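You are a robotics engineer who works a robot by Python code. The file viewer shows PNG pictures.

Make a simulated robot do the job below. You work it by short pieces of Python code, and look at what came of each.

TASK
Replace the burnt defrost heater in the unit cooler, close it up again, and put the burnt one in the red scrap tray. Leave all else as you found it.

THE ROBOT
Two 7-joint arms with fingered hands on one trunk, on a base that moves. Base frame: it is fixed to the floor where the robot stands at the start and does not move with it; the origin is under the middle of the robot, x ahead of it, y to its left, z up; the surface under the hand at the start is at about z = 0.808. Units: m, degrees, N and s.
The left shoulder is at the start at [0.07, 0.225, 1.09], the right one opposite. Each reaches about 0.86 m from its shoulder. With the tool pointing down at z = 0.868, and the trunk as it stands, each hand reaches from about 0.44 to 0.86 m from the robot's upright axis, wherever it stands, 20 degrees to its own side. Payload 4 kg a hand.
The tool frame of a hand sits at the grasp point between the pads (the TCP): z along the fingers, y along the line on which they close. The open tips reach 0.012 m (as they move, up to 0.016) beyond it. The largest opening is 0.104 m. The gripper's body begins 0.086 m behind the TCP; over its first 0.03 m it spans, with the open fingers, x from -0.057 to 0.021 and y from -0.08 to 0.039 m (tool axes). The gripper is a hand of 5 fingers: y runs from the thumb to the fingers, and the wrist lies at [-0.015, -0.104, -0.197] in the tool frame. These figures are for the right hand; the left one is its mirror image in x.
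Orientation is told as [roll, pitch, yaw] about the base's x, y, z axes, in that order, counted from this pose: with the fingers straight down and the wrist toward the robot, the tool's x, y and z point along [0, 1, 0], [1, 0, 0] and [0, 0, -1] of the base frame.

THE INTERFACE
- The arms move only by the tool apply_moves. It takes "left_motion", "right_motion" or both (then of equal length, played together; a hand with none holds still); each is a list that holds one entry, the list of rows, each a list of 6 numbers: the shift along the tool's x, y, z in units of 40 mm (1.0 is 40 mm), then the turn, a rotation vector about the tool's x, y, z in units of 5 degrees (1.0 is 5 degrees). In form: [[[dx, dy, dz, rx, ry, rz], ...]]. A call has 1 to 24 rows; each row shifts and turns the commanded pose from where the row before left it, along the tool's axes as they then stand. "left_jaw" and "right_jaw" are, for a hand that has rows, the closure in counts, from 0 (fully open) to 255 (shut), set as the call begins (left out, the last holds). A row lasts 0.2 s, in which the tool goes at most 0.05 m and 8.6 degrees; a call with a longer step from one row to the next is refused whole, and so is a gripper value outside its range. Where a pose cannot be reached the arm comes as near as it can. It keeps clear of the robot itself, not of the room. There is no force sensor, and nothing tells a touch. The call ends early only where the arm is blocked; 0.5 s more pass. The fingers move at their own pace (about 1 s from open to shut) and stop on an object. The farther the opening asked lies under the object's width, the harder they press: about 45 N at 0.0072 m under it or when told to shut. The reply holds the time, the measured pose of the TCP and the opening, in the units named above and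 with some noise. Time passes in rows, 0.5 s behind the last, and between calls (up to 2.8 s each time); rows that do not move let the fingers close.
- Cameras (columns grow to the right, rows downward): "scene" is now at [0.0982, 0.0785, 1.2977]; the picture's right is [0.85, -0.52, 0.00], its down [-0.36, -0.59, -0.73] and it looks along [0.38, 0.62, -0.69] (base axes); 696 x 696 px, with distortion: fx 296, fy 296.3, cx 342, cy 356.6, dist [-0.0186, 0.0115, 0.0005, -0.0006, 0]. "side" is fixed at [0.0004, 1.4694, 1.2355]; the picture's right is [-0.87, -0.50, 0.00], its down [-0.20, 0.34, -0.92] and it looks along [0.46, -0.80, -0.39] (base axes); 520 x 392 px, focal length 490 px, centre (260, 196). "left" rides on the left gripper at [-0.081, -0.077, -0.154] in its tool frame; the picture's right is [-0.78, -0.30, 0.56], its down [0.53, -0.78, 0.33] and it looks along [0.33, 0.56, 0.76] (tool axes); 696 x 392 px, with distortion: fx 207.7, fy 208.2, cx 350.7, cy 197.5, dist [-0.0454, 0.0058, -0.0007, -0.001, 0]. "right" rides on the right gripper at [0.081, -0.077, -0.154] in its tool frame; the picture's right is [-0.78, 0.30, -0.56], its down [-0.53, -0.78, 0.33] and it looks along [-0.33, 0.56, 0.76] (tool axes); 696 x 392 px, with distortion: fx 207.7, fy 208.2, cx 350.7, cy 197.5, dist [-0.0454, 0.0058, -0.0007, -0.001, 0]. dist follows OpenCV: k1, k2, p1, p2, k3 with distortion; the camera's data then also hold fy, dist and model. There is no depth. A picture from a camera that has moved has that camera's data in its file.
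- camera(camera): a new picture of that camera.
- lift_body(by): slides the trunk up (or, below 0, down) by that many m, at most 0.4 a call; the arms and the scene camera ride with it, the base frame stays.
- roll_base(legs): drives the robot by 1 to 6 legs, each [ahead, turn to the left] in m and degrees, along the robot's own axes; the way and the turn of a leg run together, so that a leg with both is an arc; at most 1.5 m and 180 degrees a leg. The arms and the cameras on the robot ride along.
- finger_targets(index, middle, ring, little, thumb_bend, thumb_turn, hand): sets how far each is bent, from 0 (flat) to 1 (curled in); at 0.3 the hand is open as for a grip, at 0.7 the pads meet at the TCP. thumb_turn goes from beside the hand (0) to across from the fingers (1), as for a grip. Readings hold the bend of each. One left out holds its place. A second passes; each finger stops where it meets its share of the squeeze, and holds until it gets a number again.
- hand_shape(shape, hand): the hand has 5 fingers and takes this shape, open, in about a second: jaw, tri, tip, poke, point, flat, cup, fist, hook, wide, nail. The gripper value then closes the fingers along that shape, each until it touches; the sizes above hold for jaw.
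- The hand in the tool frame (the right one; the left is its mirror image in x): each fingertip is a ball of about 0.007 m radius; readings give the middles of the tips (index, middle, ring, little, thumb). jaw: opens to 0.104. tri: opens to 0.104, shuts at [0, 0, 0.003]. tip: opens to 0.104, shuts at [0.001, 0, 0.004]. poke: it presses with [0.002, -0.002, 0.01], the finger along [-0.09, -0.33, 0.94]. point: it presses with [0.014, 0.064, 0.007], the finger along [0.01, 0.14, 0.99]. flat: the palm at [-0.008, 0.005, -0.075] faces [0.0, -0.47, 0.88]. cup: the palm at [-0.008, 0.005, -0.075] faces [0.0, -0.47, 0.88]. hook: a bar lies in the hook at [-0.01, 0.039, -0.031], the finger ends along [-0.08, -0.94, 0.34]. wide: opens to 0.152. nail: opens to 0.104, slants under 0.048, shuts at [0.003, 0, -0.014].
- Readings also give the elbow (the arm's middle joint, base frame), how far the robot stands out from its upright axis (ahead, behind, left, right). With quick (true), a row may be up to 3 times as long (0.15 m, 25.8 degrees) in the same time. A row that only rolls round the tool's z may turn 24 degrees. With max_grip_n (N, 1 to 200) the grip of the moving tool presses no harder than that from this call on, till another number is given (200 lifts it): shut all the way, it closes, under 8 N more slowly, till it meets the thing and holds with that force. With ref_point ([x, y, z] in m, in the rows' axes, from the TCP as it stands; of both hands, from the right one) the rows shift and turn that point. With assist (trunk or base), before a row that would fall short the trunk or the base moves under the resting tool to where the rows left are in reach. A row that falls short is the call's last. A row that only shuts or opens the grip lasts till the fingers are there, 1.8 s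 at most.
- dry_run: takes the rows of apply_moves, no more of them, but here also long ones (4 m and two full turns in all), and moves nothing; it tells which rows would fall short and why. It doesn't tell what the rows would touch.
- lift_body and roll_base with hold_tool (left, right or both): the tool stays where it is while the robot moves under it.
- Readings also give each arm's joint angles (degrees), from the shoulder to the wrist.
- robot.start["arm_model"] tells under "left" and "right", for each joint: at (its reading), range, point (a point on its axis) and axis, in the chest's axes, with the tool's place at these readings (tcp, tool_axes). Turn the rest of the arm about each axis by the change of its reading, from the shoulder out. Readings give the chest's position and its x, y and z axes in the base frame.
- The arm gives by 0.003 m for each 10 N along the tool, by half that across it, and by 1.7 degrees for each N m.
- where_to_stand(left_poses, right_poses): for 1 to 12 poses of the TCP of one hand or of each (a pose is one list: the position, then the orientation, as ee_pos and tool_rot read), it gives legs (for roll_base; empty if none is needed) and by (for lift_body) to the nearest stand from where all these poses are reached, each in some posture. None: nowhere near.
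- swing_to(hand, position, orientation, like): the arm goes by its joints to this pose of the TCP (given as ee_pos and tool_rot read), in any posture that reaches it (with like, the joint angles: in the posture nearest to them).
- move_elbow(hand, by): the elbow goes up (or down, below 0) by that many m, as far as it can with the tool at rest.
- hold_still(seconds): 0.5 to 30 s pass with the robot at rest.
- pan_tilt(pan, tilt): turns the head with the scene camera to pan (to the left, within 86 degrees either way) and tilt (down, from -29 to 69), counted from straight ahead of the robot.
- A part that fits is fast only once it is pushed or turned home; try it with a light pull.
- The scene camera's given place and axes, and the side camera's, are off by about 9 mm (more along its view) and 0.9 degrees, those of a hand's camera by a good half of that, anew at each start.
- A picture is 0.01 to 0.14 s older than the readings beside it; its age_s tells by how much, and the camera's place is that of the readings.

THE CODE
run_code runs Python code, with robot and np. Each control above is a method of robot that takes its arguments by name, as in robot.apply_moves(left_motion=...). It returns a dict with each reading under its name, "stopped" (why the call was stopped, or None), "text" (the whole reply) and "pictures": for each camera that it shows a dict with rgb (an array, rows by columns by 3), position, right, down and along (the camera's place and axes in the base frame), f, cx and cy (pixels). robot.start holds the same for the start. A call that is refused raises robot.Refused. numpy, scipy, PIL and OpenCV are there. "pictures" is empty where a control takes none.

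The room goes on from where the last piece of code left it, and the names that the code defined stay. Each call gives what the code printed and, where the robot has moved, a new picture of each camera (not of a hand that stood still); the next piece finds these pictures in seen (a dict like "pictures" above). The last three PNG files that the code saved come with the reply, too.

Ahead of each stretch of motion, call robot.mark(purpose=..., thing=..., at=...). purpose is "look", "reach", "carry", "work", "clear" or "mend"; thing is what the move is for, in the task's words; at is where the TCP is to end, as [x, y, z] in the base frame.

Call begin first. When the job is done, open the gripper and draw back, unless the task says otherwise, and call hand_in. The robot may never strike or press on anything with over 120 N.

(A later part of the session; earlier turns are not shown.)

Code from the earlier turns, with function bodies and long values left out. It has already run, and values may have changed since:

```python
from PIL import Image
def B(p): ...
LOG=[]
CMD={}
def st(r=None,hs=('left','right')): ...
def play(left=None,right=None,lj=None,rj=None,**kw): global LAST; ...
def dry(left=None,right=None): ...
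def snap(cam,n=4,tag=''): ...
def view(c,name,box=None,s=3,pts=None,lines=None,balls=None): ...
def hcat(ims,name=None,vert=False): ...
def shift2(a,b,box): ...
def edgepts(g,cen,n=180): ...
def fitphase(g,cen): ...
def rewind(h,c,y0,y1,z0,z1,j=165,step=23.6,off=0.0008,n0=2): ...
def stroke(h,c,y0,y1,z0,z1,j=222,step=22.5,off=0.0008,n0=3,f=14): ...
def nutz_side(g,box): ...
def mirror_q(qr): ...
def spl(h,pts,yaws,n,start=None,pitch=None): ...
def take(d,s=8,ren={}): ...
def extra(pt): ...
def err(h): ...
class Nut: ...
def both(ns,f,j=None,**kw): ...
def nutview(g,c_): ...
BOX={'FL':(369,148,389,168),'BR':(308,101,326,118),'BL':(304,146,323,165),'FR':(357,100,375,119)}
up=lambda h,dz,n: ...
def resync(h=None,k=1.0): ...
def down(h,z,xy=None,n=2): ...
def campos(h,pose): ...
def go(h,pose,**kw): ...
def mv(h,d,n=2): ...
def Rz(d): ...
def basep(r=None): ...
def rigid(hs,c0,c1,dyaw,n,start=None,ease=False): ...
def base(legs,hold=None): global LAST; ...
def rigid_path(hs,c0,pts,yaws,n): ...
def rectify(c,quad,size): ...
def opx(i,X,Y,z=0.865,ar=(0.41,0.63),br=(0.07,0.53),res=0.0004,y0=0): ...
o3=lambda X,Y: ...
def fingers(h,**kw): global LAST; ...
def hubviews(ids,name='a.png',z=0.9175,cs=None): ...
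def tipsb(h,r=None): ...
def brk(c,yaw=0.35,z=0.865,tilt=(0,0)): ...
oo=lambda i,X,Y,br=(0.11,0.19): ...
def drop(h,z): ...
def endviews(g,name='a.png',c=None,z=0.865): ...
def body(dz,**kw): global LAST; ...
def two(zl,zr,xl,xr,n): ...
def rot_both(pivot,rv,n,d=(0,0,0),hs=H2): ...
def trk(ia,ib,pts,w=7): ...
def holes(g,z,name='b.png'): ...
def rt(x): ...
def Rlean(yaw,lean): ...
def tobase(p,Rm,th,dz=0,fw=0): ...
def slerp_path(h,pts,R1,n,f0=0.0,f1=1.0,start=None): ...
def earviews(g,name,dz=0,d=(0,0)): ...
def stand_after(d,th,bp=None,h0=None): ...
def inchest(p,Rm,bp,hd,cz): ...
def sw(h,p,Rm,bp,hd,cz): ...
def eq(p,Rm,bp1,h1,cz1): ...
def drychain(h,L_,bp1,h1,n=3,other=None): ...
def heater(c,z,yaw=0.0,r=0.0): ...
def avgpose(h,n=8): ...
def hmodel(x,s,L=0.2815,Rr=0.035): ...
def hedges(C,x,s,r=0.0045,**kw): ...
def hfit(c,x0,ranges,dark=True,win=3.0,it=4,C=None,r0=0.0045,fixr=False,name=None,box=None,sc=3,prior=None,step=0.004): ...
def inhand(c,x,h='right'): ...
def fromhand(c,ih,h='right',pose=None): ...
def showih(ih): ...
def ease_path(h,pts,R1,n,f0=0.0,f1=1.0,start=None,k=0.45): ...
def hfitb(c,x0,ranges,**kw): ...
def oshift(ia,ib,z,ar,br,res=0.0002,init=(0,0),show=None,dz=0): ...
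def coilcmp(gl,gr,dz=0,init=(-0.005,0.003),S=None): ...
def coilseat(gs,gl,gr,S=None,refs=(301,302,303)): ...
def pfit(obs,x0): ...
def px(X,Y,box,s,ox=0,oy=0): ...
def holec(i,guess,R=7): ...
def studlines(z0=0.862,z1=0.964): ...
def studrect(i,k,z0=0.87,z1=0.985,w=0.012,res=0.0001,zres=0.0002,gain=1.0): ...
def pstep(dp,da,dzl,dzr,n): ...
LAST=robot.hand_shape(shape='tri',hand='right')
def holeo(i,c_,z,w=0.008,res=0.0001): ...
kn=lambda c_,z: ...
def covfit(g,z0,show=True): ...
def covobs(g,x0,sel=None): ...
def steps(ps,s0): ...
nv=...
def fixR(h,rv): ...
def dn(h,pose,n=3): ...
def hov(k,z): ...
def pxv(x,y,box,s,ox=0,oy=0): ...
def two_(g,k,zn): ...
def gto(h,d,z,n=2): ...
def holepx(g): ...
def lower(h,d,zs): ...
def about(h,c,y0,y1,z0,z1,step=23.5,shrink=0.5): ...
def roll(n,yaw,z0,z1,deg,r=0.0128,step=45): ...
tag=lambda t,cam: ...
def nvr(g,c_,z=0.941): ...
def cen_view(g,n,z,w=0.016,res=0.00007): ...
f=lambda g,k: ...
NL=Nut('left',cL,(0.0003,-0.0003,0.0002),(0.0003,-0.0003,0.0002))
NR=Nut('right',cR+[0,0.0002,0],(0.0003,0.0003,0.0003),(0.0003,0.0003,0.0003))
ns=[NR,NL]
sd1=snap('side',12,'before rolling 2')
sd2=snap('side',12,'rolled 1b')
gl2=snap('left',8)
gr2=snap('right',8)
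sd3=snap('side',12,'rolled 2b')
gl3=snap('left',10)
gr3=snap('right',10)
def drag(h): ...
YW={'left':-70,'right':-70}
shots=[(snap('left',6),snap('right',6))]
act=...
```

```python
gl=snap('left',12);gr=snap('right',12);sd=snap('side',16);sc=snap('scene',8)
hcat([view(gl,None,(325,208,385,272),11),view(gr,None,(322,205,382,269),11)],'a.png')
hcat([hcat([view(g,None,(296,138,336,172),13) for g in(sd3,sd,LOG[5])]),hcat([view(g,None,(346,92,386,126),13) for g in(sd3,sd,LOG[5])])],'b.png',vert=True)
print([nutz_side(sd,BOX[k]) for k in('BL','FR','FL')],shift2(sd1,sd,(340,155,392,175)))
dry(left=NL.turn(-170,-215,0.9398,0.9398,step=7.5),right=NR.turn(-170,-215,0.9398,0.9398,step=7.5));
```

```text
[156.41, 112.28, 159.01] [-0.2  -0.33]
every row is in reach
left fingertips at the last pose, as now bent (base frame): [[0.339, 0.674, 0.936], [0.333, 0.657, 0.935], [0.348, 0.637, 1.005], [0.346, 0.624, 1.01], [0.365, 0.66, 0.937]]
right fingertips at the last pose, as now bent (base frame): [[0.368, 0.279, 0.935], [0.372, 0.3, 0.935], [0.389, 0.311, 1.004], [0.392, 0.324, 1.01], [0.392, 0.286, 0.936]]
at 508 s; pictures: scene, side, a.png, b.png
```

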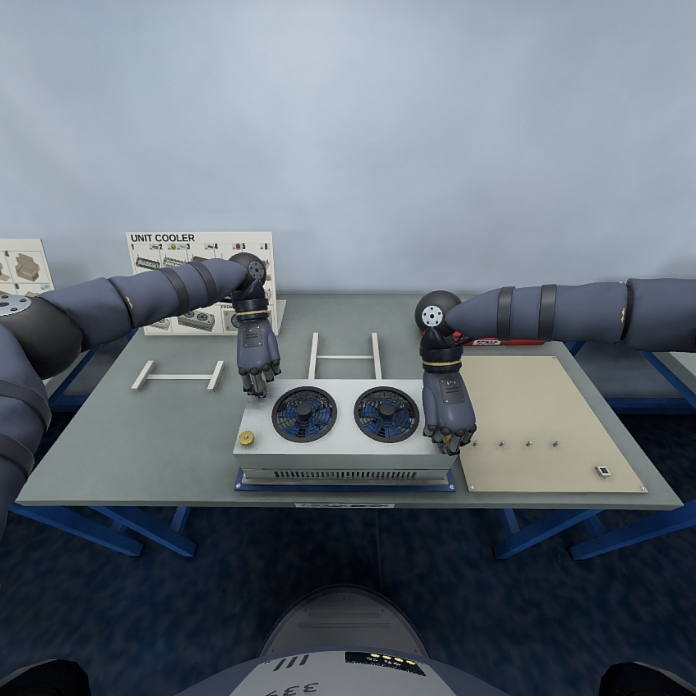

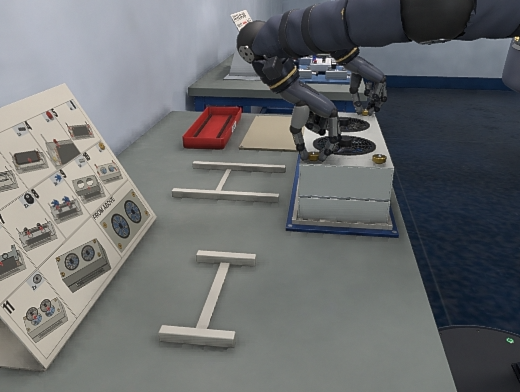

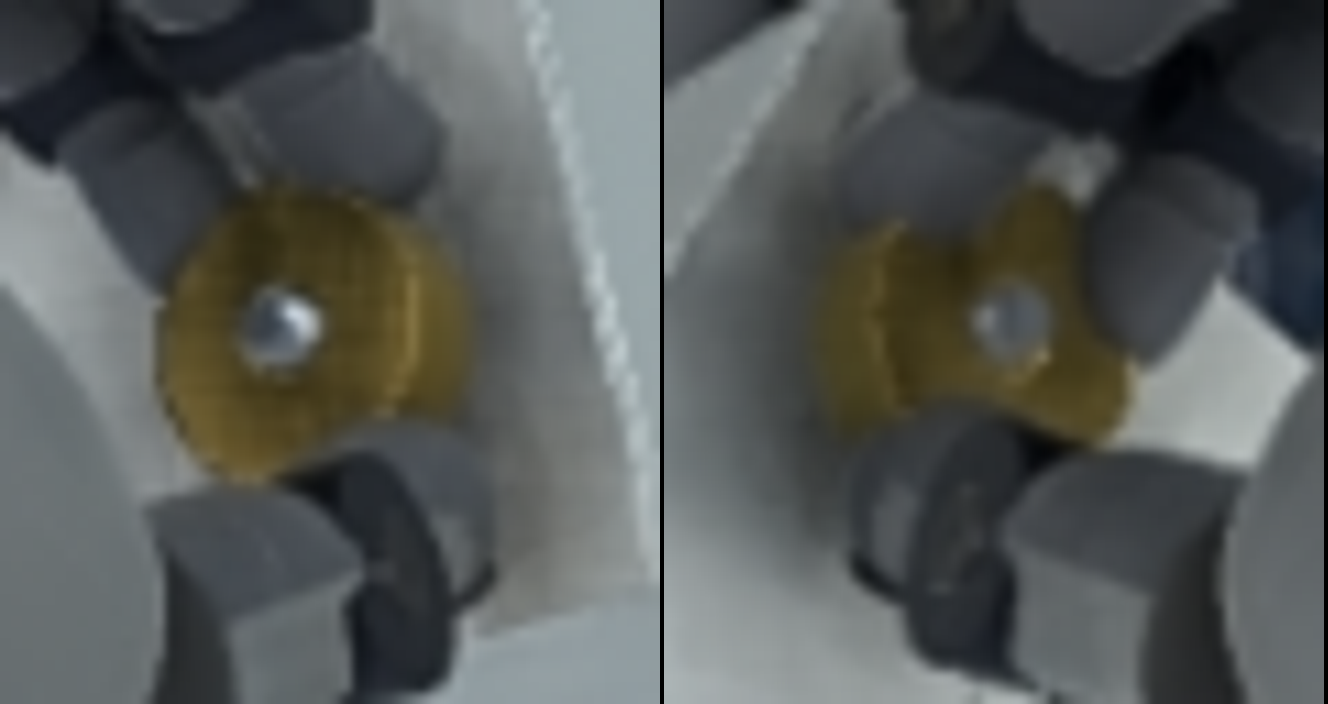

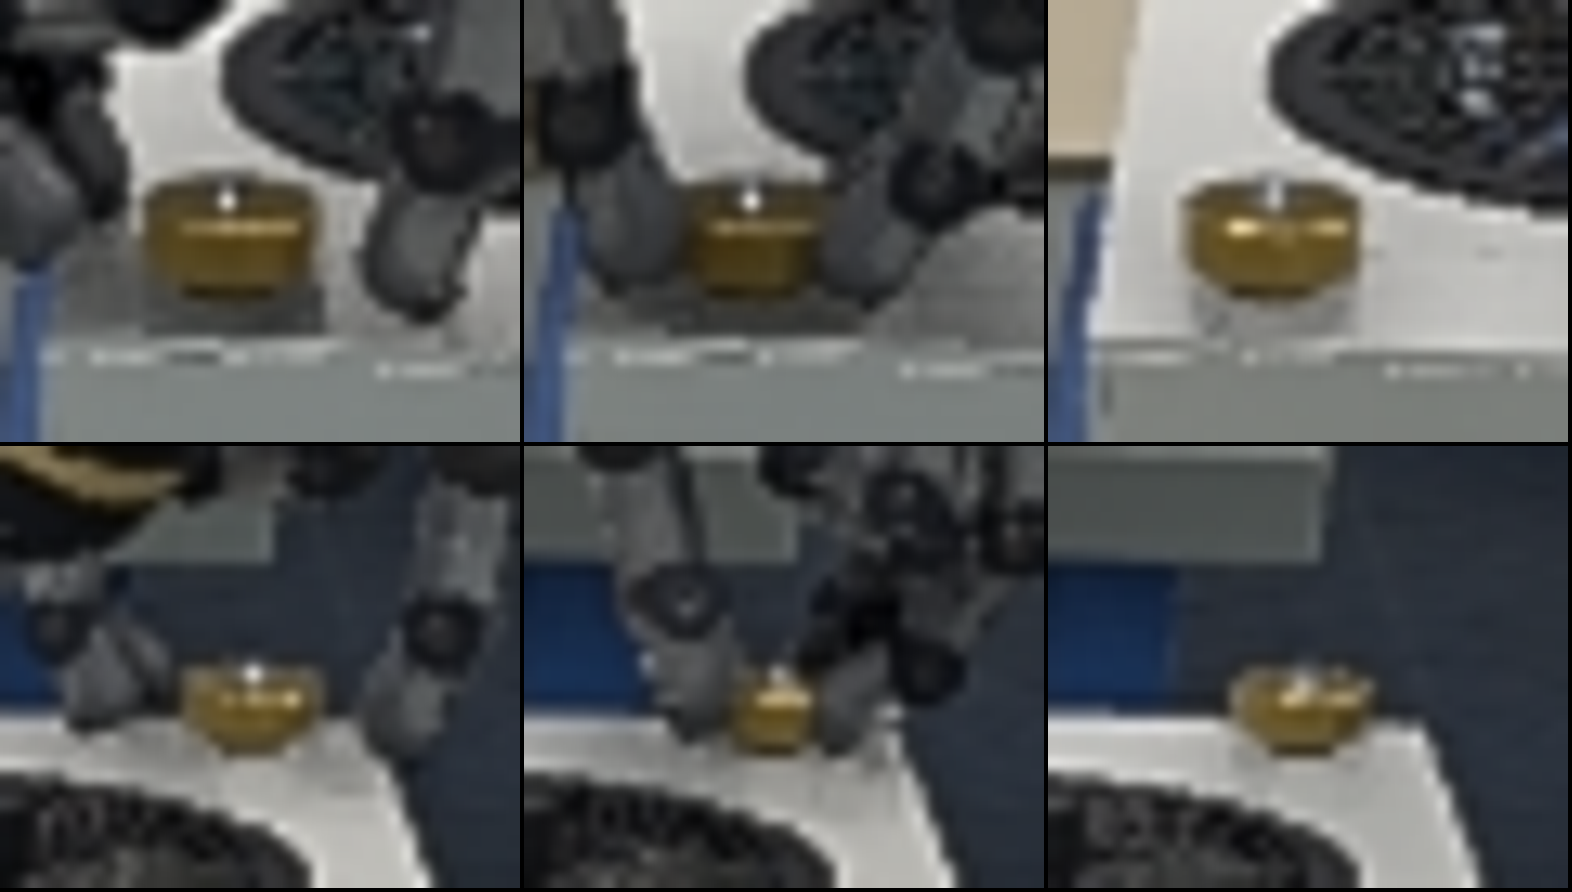

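```python
act=list(ns);shots=[(gl,gr)]
while act and min(YW[n.h] for n in act)>-214:
    ok=both(act,lambda n:n.turn(YW[n.h],YW[n.h]-22.5,0.9398,0.9398,step=11.3))
    for n in act: YW[n.h]-=22.5;print(n.h,YW[n.h],drag(n.h))
    shots.append((snap('left',10),snap('right',10)))
    act=[n for n in act if drag(n.h)[0]<3.5]
    if not ok:break
st()
hcat([hcat([view(s[0],None,(325,208,385,272),7) for s in shots]),hcat([view(s[1],None,(322,205,382,269),7) for s in shots])],'a.png',vert=True)
for s in shots: fitphase(s[0],NL.c)
for s in shots: fitphase(s[1],NR.c)
```

```text
right off nut [0.8 0.9] z 0.9414 err [0.3 1.5 1.2] gap 0.0043 | left off nut [2.8 0.5] z 0.9405 err [2.5 0.4 0.7] gap 0.0184 | t 509.3
right -192.5 (3.1, [[10.1, 9.7, 3.8], [-8.6, 11.3, 3.6], [-3.1, -13.4, 3.1]])
left -192.5 (2.2, [[-9.4, 13.6, 3.4], [9.1, 14.9, 4.1], [-2.2, -16.1, 3.2]])
right off nut [2.5 0.1] z 0.9438 err [2.1 0.9 3.6] gap 0.0074 | left off nut [2.  1.2] z 0.9402 err [1.9 1.4 0.4] gap 0.0184 | t 510.2
right -215.0 (0.2, [[12.0, 13.4, 5.4], [-9.9, 13.2, 4.4], [-0.2, -15.6, 4.5]])
left -215.0 (2.4, [[-9.4, 13.6, 3.4], [9.5, 14.7, 2.7], [-2.4, -15.8, 2.6]])
left p [0.58   0.4769 0.9402] rpy [ -0.1   0.  145.3] err mm [1.9 1.4 0.4] deg [ 0.1 -0.1  0.3] gap 0.0184 q [89.8, 19.4, -106.6, 69.2, 104.7, -110.3, -165.5]
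right p [0.4629 0.1185 0.9438] rpy [  0.   -0.1 144.8] err mm [2.1 0.9 3.6] deg [ 0.1  0.1 -0.2] gap 0.0074 q [97.3, 46.8, -114.8, 101.9, -50.2, 74.4, 76.9]
t 510.2 stopped None chest [0.0587 0.2968 1.2257] base [-0.0613, 0.2967, 23.0]
613  150 [10.67  9.25 10.79 10.66  9.81  9.15  9.07  9.1   9.08 10.56] best 18
617  146 [5.2  5.3  5.39 5.39 5.38 5.36 5.3  5.19 5.09 5.1 ] best 24
619  179 [10.31 10.08  9.92  9.88  9.98 10.15 10.32 10.49 10.53 10.5 ] best 9
614  67 [4.34 4.26 4.21 4.17 4.22 4.22 4.24 4.33 4.36 4.36] best 9
618  64 [3.   2.92 2.88 2.87 3.12 3.05 3.22 3.22 3.2  3.1 ] best 9
620  102 [4.55 4.59 4.57 4.46 4.23 3.96 3.84 3.95 4.14 4.38] best 18
at 510 s; pictures: scene, right, left, side, a.png
```

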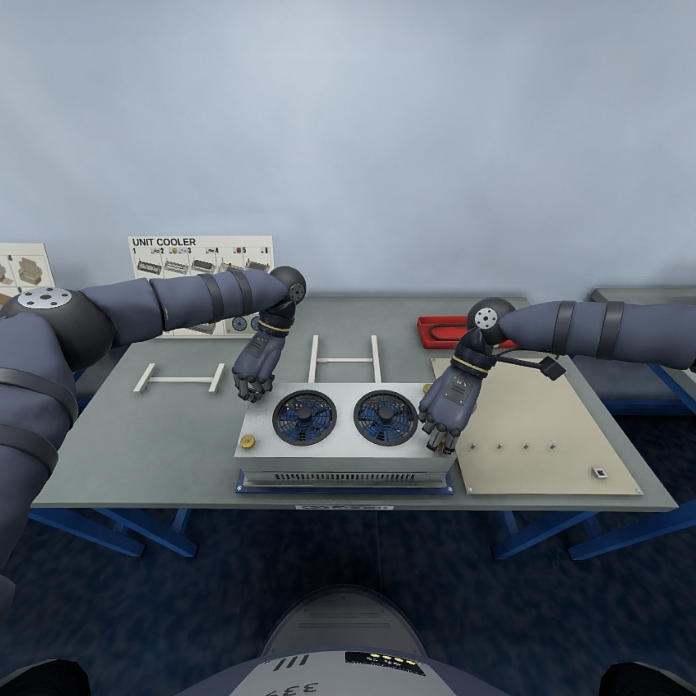

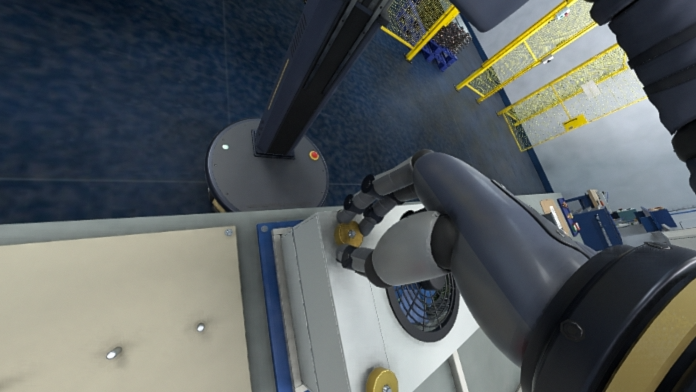

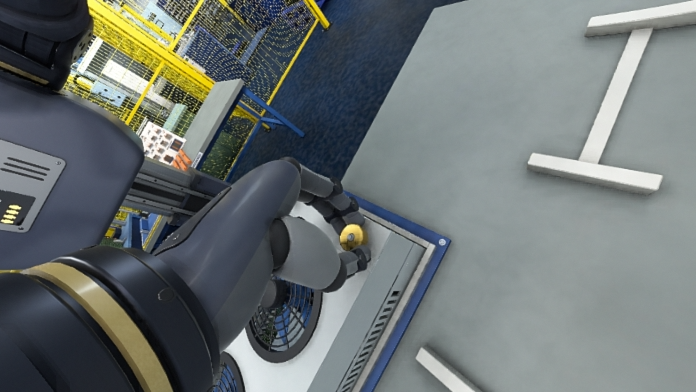

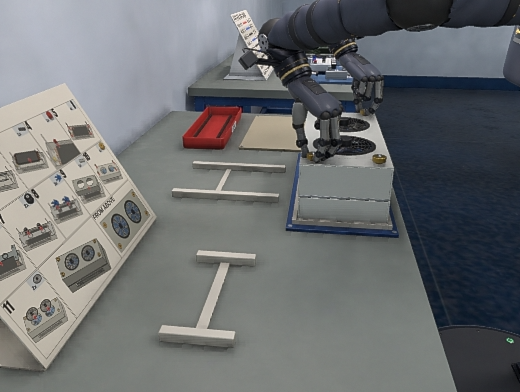

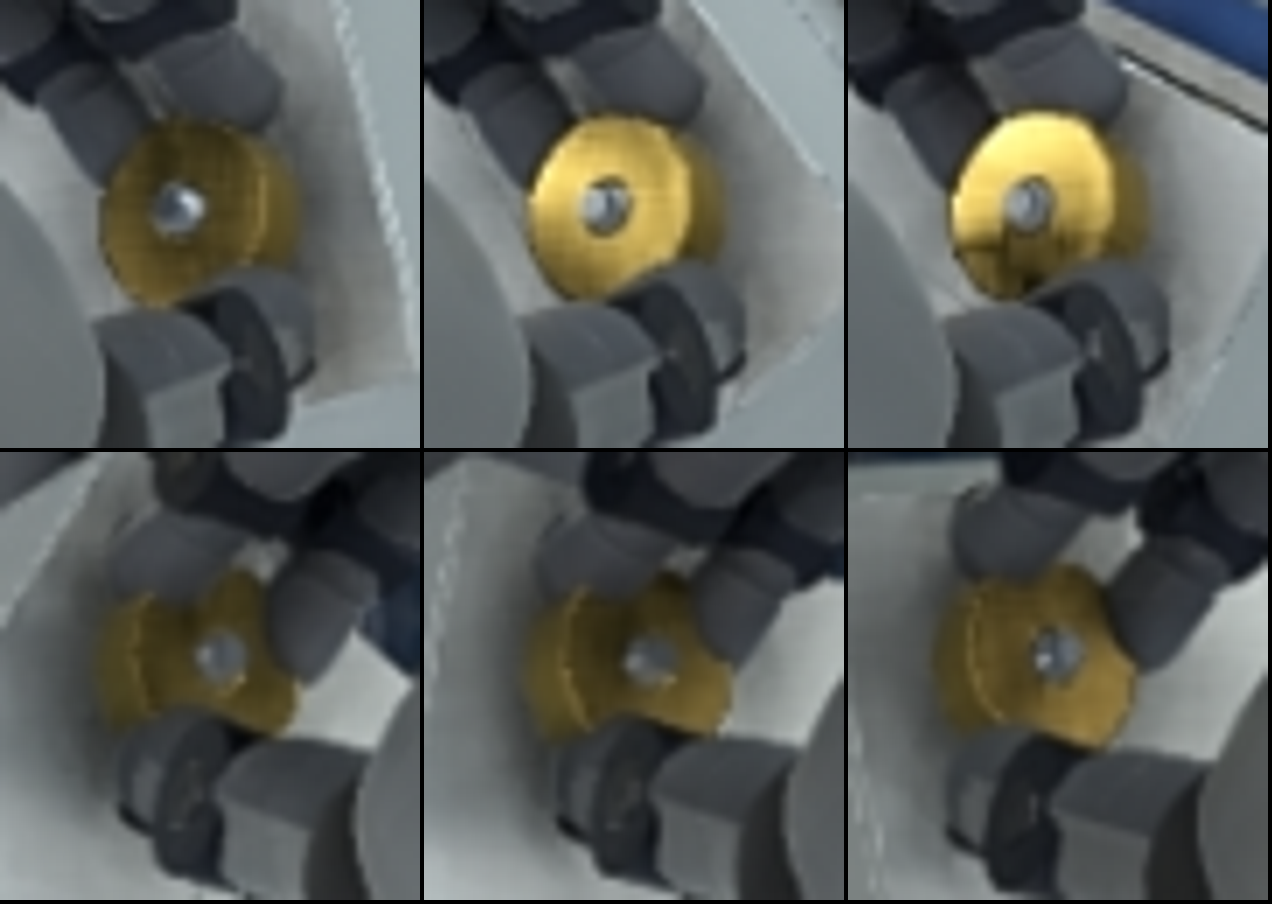

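```python
NL.c[:2]=(0.5783,0.4760);NR.c[:2]=(0.4606,0.1184)
for n in ns: n.e0=n.e1=np.array([0.0004,0.0003,0.0001])
both(ns,lambda n:[n.pose(-215,0.9403,0.0004)]*4+n.turn(-215,-120,0.9403,0.9398,step=23.8,off=0),j=152)
glA=snap('left',16,'open -120');grA=snap('right',16,'open -120');sdA=snap('side',16,'open -120')
fitphase(glA,NL.c);fitphase(grA,NR.c)
hcat([nv(glA,NL.c,0.941,w=0.017,res=0.00007),nv(grA,NR.c,0.941,w=0.017,res=0.00007)],'a.png')
print([nutz_side(sdA,BOX[k]) for k in('BL','FR','FL')])
```

```text
right off nut [-0.5  0.6] z 0.9404 err [-0.1  0.9  0.7] gap 0.0432 | left off nut [ 0.3 -2.2] z 0.9393 err [ 0.7 -1.9 -0.4] gap 0.0417 | t 513.2
621 open -120 139 [5.84 6.62 5.85 5.81 5.56 5.33 5.17 6.08 6.31 6.58] best 18
622 open -120 175 [6.92 7.01 6.88 6.68 6.51 6.44 6.47 6.55 6.66 6.78] best 15
[156.44, 111.77, 159.09]
at 513 s; pictures: scene, right, left, side, a.png
```

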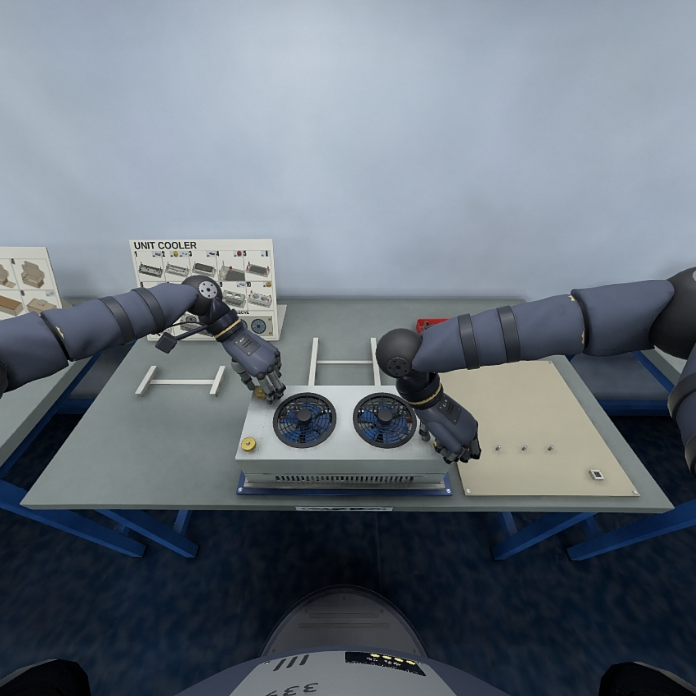

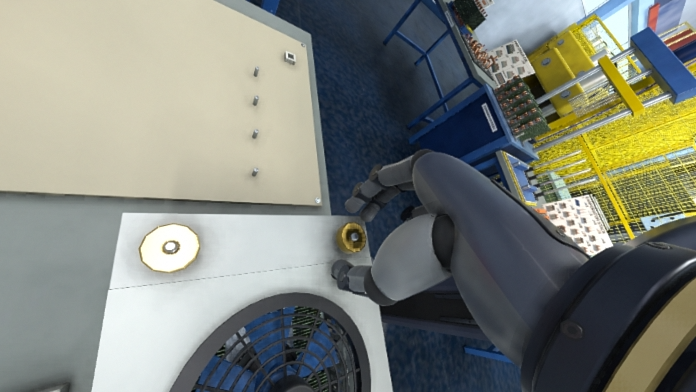

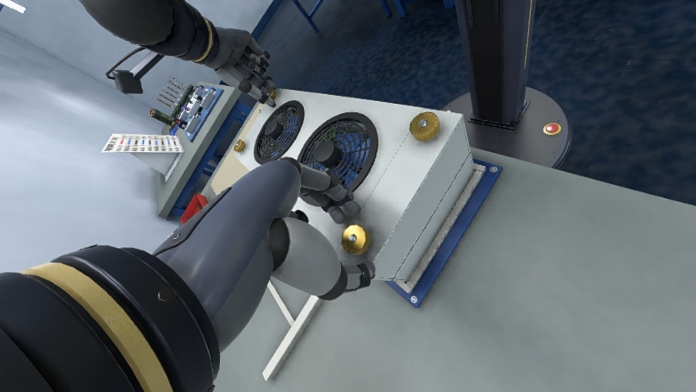

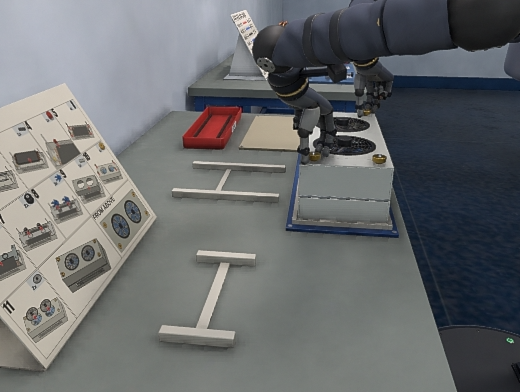

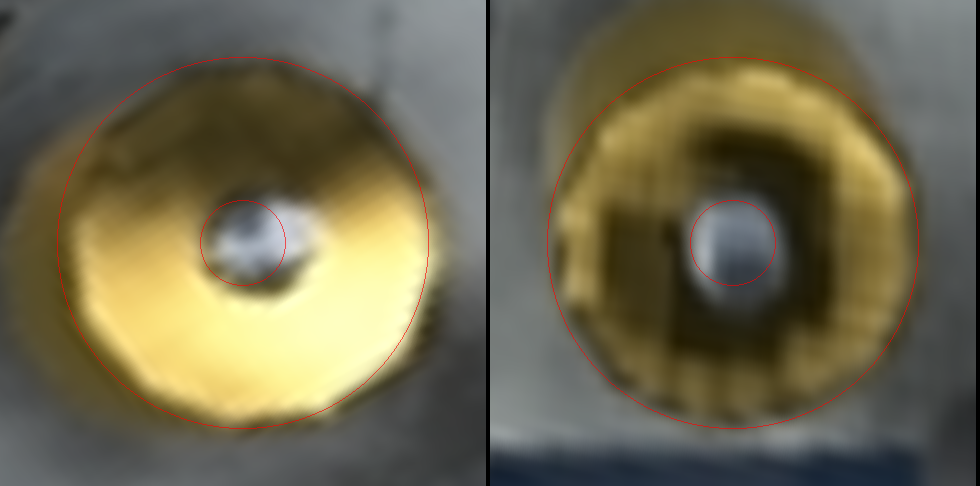

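```python
NL.c[:2]=(0.5780,0.4755);NR.c[:2]=(0.4603,0.1183)
NL.e0=NL.e1=np.array([0.0006,-0.0008,-0.0002]);NR.e0=NR.e1=np.array([0.0,0.0005,0.0004])
play(left=[NL.pose(-120,0.9397)]*5,right=[NR.pose(-120,0.9394)]*5,lj=245,rj=230,max_grip_n=20);st()
YW={'left':-120,'right':-120};ZZ={'left':0.9397,'right':0.9394}
for n in ns: print(n.h,drag(n.h))
act=list(ns);shots=[(snap('left',10),snap('right',10))]
while act and min(YW[n.h] for n in act)>-194:
    ok=both(act,lambda n:n.turn(YW[n.h],YW[n.h]-15*(1 if len(shots)>1 else 2),ZZ[n.h],ZZ[n.h],step=10))
    for n in act: YW[n.h]-=15*(1 if len(shots)>1 else 2);print(n.h,YW[n.h],drag(n.h))
    shots.append((snap('left',10),snap('right',10)))
    act=[n for n in act if drag(n.h)[0]<4.0]
    if not ok:break
st()
hcat([hcat([view(s[0],None,(325,208,385,272),5) for s in shots]),hcat([view(s[1],None,(322,205,382,269),5) for s in shots])],'a.png',vert=True)
for s in shots: fitphase(s[0],NL.c)
for s in shots: fitphase(s[1],NR.c)
```

```text
left p [0.5788 0.4773 0.9396] rpy [   0.     0.1 -120. ] err mm [ 1.   0.3 -0.3] deg [ 0.1 -0.1 -0. ] gap 0.017 q [84.5, 40.5, -98.5, 76.8, 126.5, -76.0, -92.6]
right p [0.4615 0.1205 0.9408] rpy [   0.1    0.2 -120.1] err mm [0.8 2.  1.8] deg [ 0.1 -0.2 -0.1] gap 0.0165 q [97.2, 26.8, -116.4, 107.9, -78.9, 100.8, 18.8]
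t 514.7 stopped None chest [0.0584 0.2978 1.2359] base [-0.0614, 0.2967, 23.0]
right (0.1, [[9.7, 13.5, 4.0], [-11.0, 14.9, 2.4], [-0.1, -15.6, 2.5]])
left (-0.4, [[-8.1, 13.8, 3.4], [10.1, 15.8, 2.8], [0.4, -16.2, 3.2]])
right off nut [2.7 1.1] z 0.9396 err [2.1 1.2 0.6] gap 0.0149 | left off nut [1.7 1.7] z 0.9402 err [1.6 0.5 0.3] gap 0.0164 | t 515.8
right -150 (3.4, [[8.9, 10.6, 3.4], [-10.1, 11.8, 2.2], [-3.4, -11.7, -0.5]])
left -150 (3.7, [[-8.5, 15.3, 4.3], [9.3, 14.3, 3.2], [-3.7, -16.3, 3.3]])
right off nut [ 2.7 -2. ] z 0.9402 err [ 2.  -1.8  1.2] gap 0.0139 | left off nut [1.7 1.9] z 0.9401 err [1.5 0.9 0.2] gap 0.0164 | t 516.7
right -165 (6.5, [[7.5, 8.7, 1.6], [-9.3, 13.0, 1.7], [-6.5, -10.7, 0.9]])
left -165 (2.2, [[-10.1, 14.0, 4.2], [9.8, 15.5, 2.7], [-2.2, -16.2, 2.3]])
left off nut [1.4 1.2] z 0.9412 err [1.2 0.4 1.3] gap 0.0172 | t 517.6
left -180 (0.7, [[-8.9, 14.3, 2.5], [9.8, 15.5, 2.7], [-0.7, -16.3, 3.1]])
left off nut [1.5 0.9] z 0.9413 err [1.3 0.3 1.4] gap 0.0176 | t 518.5
left -195 (0.6, [[-8.9, 14.3, 2.5], [9.8, 15.5, 2.7], [-0.6, -16.2, 3.0]])
left p [0.5795 0.4764 0.9413] rpy [ -0.1   0.  165.6] err mm [1.3 0.3 1.4] deg [ 0.1 -0.   0.6] gap 0.0176 q [84.8, 20.7, -101.4, 62.8, 108.8, -108.9, -151.4]
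right p [0.4634 0.1196 0.9488] rpy [   0.3    0.4 -164.9] err mm [2.4 1.5 9.8] deg [-0.2 -0.5  0.1] gap 0.0135 q [93.8, 33.3, -112.6, 98.2, -62.8, 94.7, 45.5]
t 518.5 stopped None chest [0.0587 0.2971 1.2451] base [-0.0614, 0.2967, 23.0]
624  160 [7.71 7.77 7.76 7.7  7.5  7.37 7.32 7.36 7.47 7.59] best 18
626  153 [11.04 10.8  10.72 10.86 11.13 11.3  11.36 11.41 11.42 11.3 ] best 6
628  152 [ 9.89 10.87  9.99  9.95  9.82 11.04 10.94  9.74  9.72 10.84] best 24
630  161 [10.14 12.37  9.7   9.64  9.72  9.83  9.95 10.15 10.31 10.32] best 9
632  152 [5.23 5.52 5.78 5.98 5.87 5.39 4.94 4.82 5.04 5.08] best 21
625  154 [8.32 8.24 8.1  8.   7.91 7.83 7.74 7.8  8.   8.25] best 18
627  121 [10.28  9.54  9.78  9.98 10.19 10.38 10.4  10.32 10.01 10.45] best 3
629  67 [4.14 4.39 3.64 4.71 4.76 3.79 4.44 4.22 4.05 3.99] best 6
631  58 [2.66 4.38 2.72 2.61 2.49 2.33 2.22 2.26 2.31 2.46] best 18
633  82 [4.48 4.4  4.28 4.15 4.06 4.   4.05 4.2  4.41 4.52] best 15
at 519 s; pictures: scene, right, left, side, a.png
```

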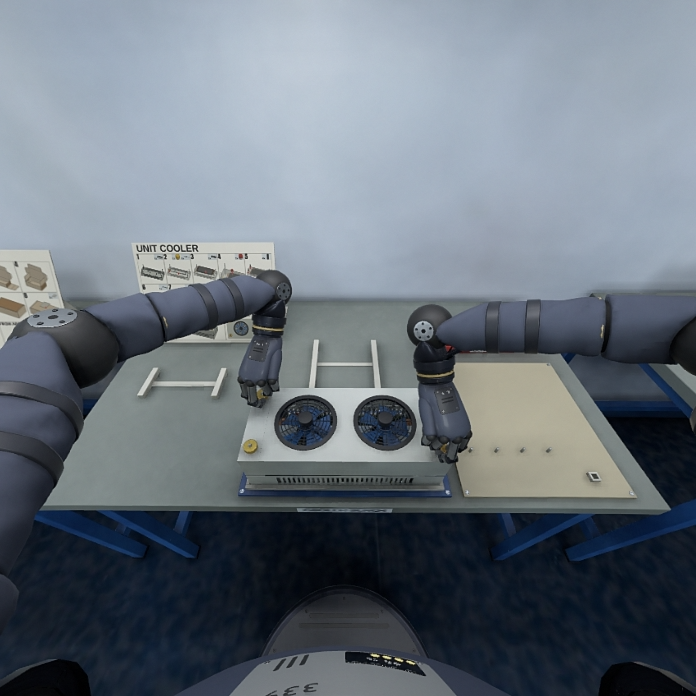

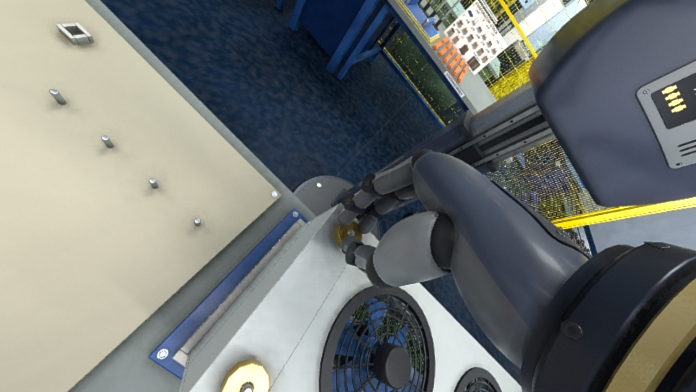

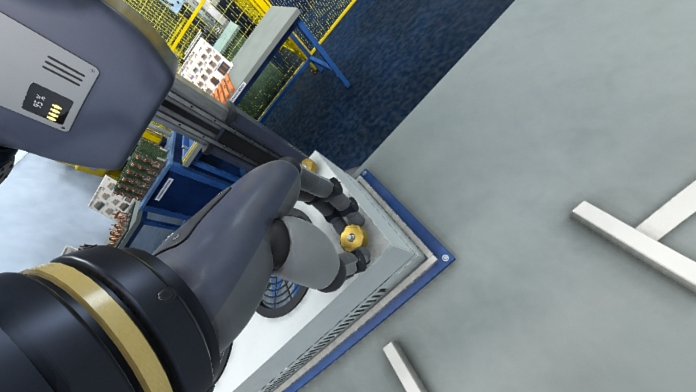

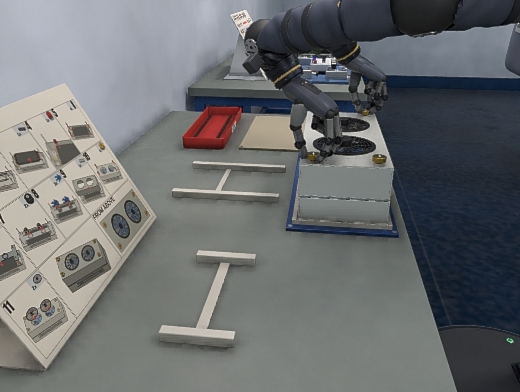

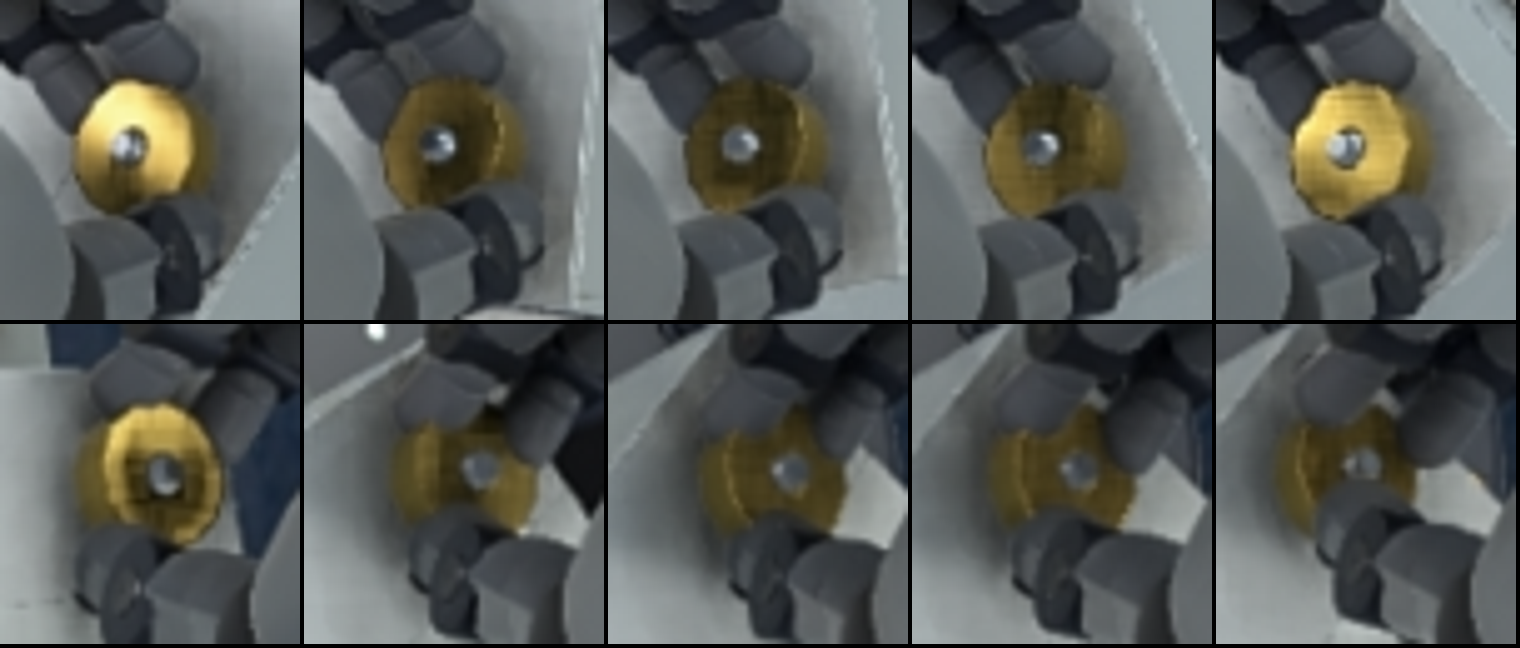

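```python
sd=snap('side',16);gl=snap('left',24)
print([nutz_side(sd,BOX[k]) for k in('BL','FR','FL')],shift2(sd1,sd,(340,155,392,175)),shift2(sdA,sd,(335,119,365,133)))
def chro(g,box,s):
    x=g['rgb'][box[1]:box[3],box[0]:box[2]].astype('f4');ch=(x[...,0]*0.5+x[...,1]*0.5-x[...,2])/(x.sum(2)/3+20)
    return Image.fromarray(np.clip(ch*330,0,255).astype('u1')).resize(((box[2]-box[0])*s,(box[3]-box[1])*s),Image.BICUBIC).convert('RGB')
bx=(335,220,371,256)
def nrm(g,box,s):
    x=g['rgb'][box[1]:box[3],box[0]:box[2]].astype('f4');x=np.clip(255*(x/np.percentile(x,97))**0.7,0,255).astype('u1')
    return Image.fromarray(x).resize(((box[2]-box[0])*s,(box[3]-box[1])*s),Image.LANCZOS)
L5=[s[0] for s in shots]
hcat([hcat([nrm(g,bx,9) for g in L5]),hcat([chro(g,bx,9) for g in L5])],'a.png',vert=True)
hcat([view(g,None,(296,138,336,172),13) for g in(sdA,sd,LOG[5])],'b.png')
```

```text
[156.5, 112.36, 159.13] [-0.23 -0.14] [3.35 0.04]
at 519 s; pictures: a.png, b.png
```

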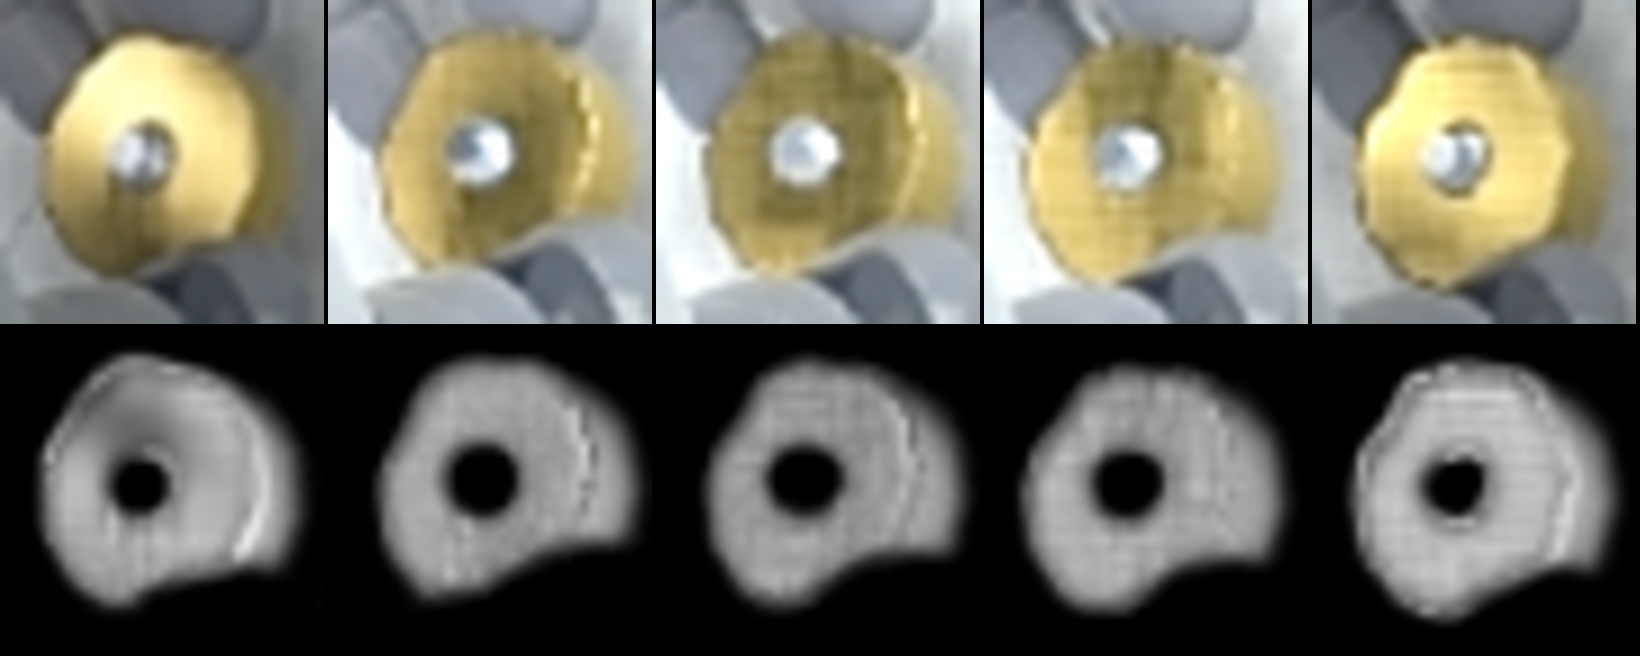

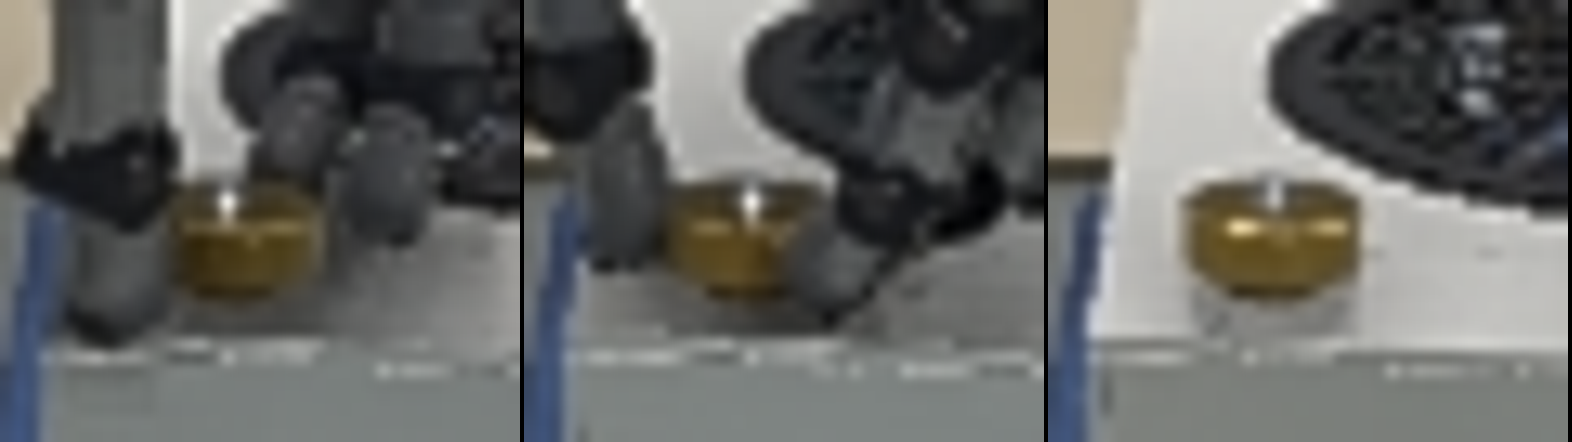

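```python
resync('right',1.0)
pR,RR=CMD['right']
play(left=NL.turn(-195,-213,0.9397,0.9397,step=4.5),right=[(pR,RR)]*2+[(pR+[0,0,0.008],RR),(pR+[0,0,0.022],RR)],rj=150)
YW['left']=-213;print(drag('left'));st()
gl8=snap('left',16);gr=snap('right',10,'FR done');sd=snap('side',16)
fitphase(gl8,NL.c);print([nutz_side(sd,BOX[k]) for k in('BL','FR','FL')])
hcat([nrm(g,bx,14) for g in(gl,gl8)],'a.png')
hcat([view(g,None,(290,90,410,175),6) for g in(LOG[5],sd)],'b.png')
```

```text
(-9.0, [[-9.6, 12.3, 6.0], [8.2, 11.3, 5.3], [9.0, 3.3, -2.4]])
left p [0.5737 0.474  0.9423] rpy [  0.1  -0.6 146.9] err mm [-4.4 -1.9  2.4] deg [ 0.2  0.6 -0.1] gap 0.0039 q [87.9, 19.2, -105.6, 68.4, 104.4, -110.4, -164.2]
right p [0.4599 0.1177 0.96  ] rpy [   0.2    0.2 -164.8] err mm [ -3.5  -1.9 -10.8] deg [-0.1 -0.2  0.2] gap 0.0431 q [95.4, 34.1, -111.7, 99.2, -61.1, 96.3, 46.2]
t 520.6 stopped None chest [0.0548 0.2964 1.237 ] base [-0.0614, 0.2967, 23.0]
636  165 [7.78 7.74 7.54 7.21 7.   6.94 7.14 7.61 7.78 7.8 ] best 15
[156.43, 112.22, 159.15]
at 521 s; pictures: scene, right, left, side, a.png, b.png
```

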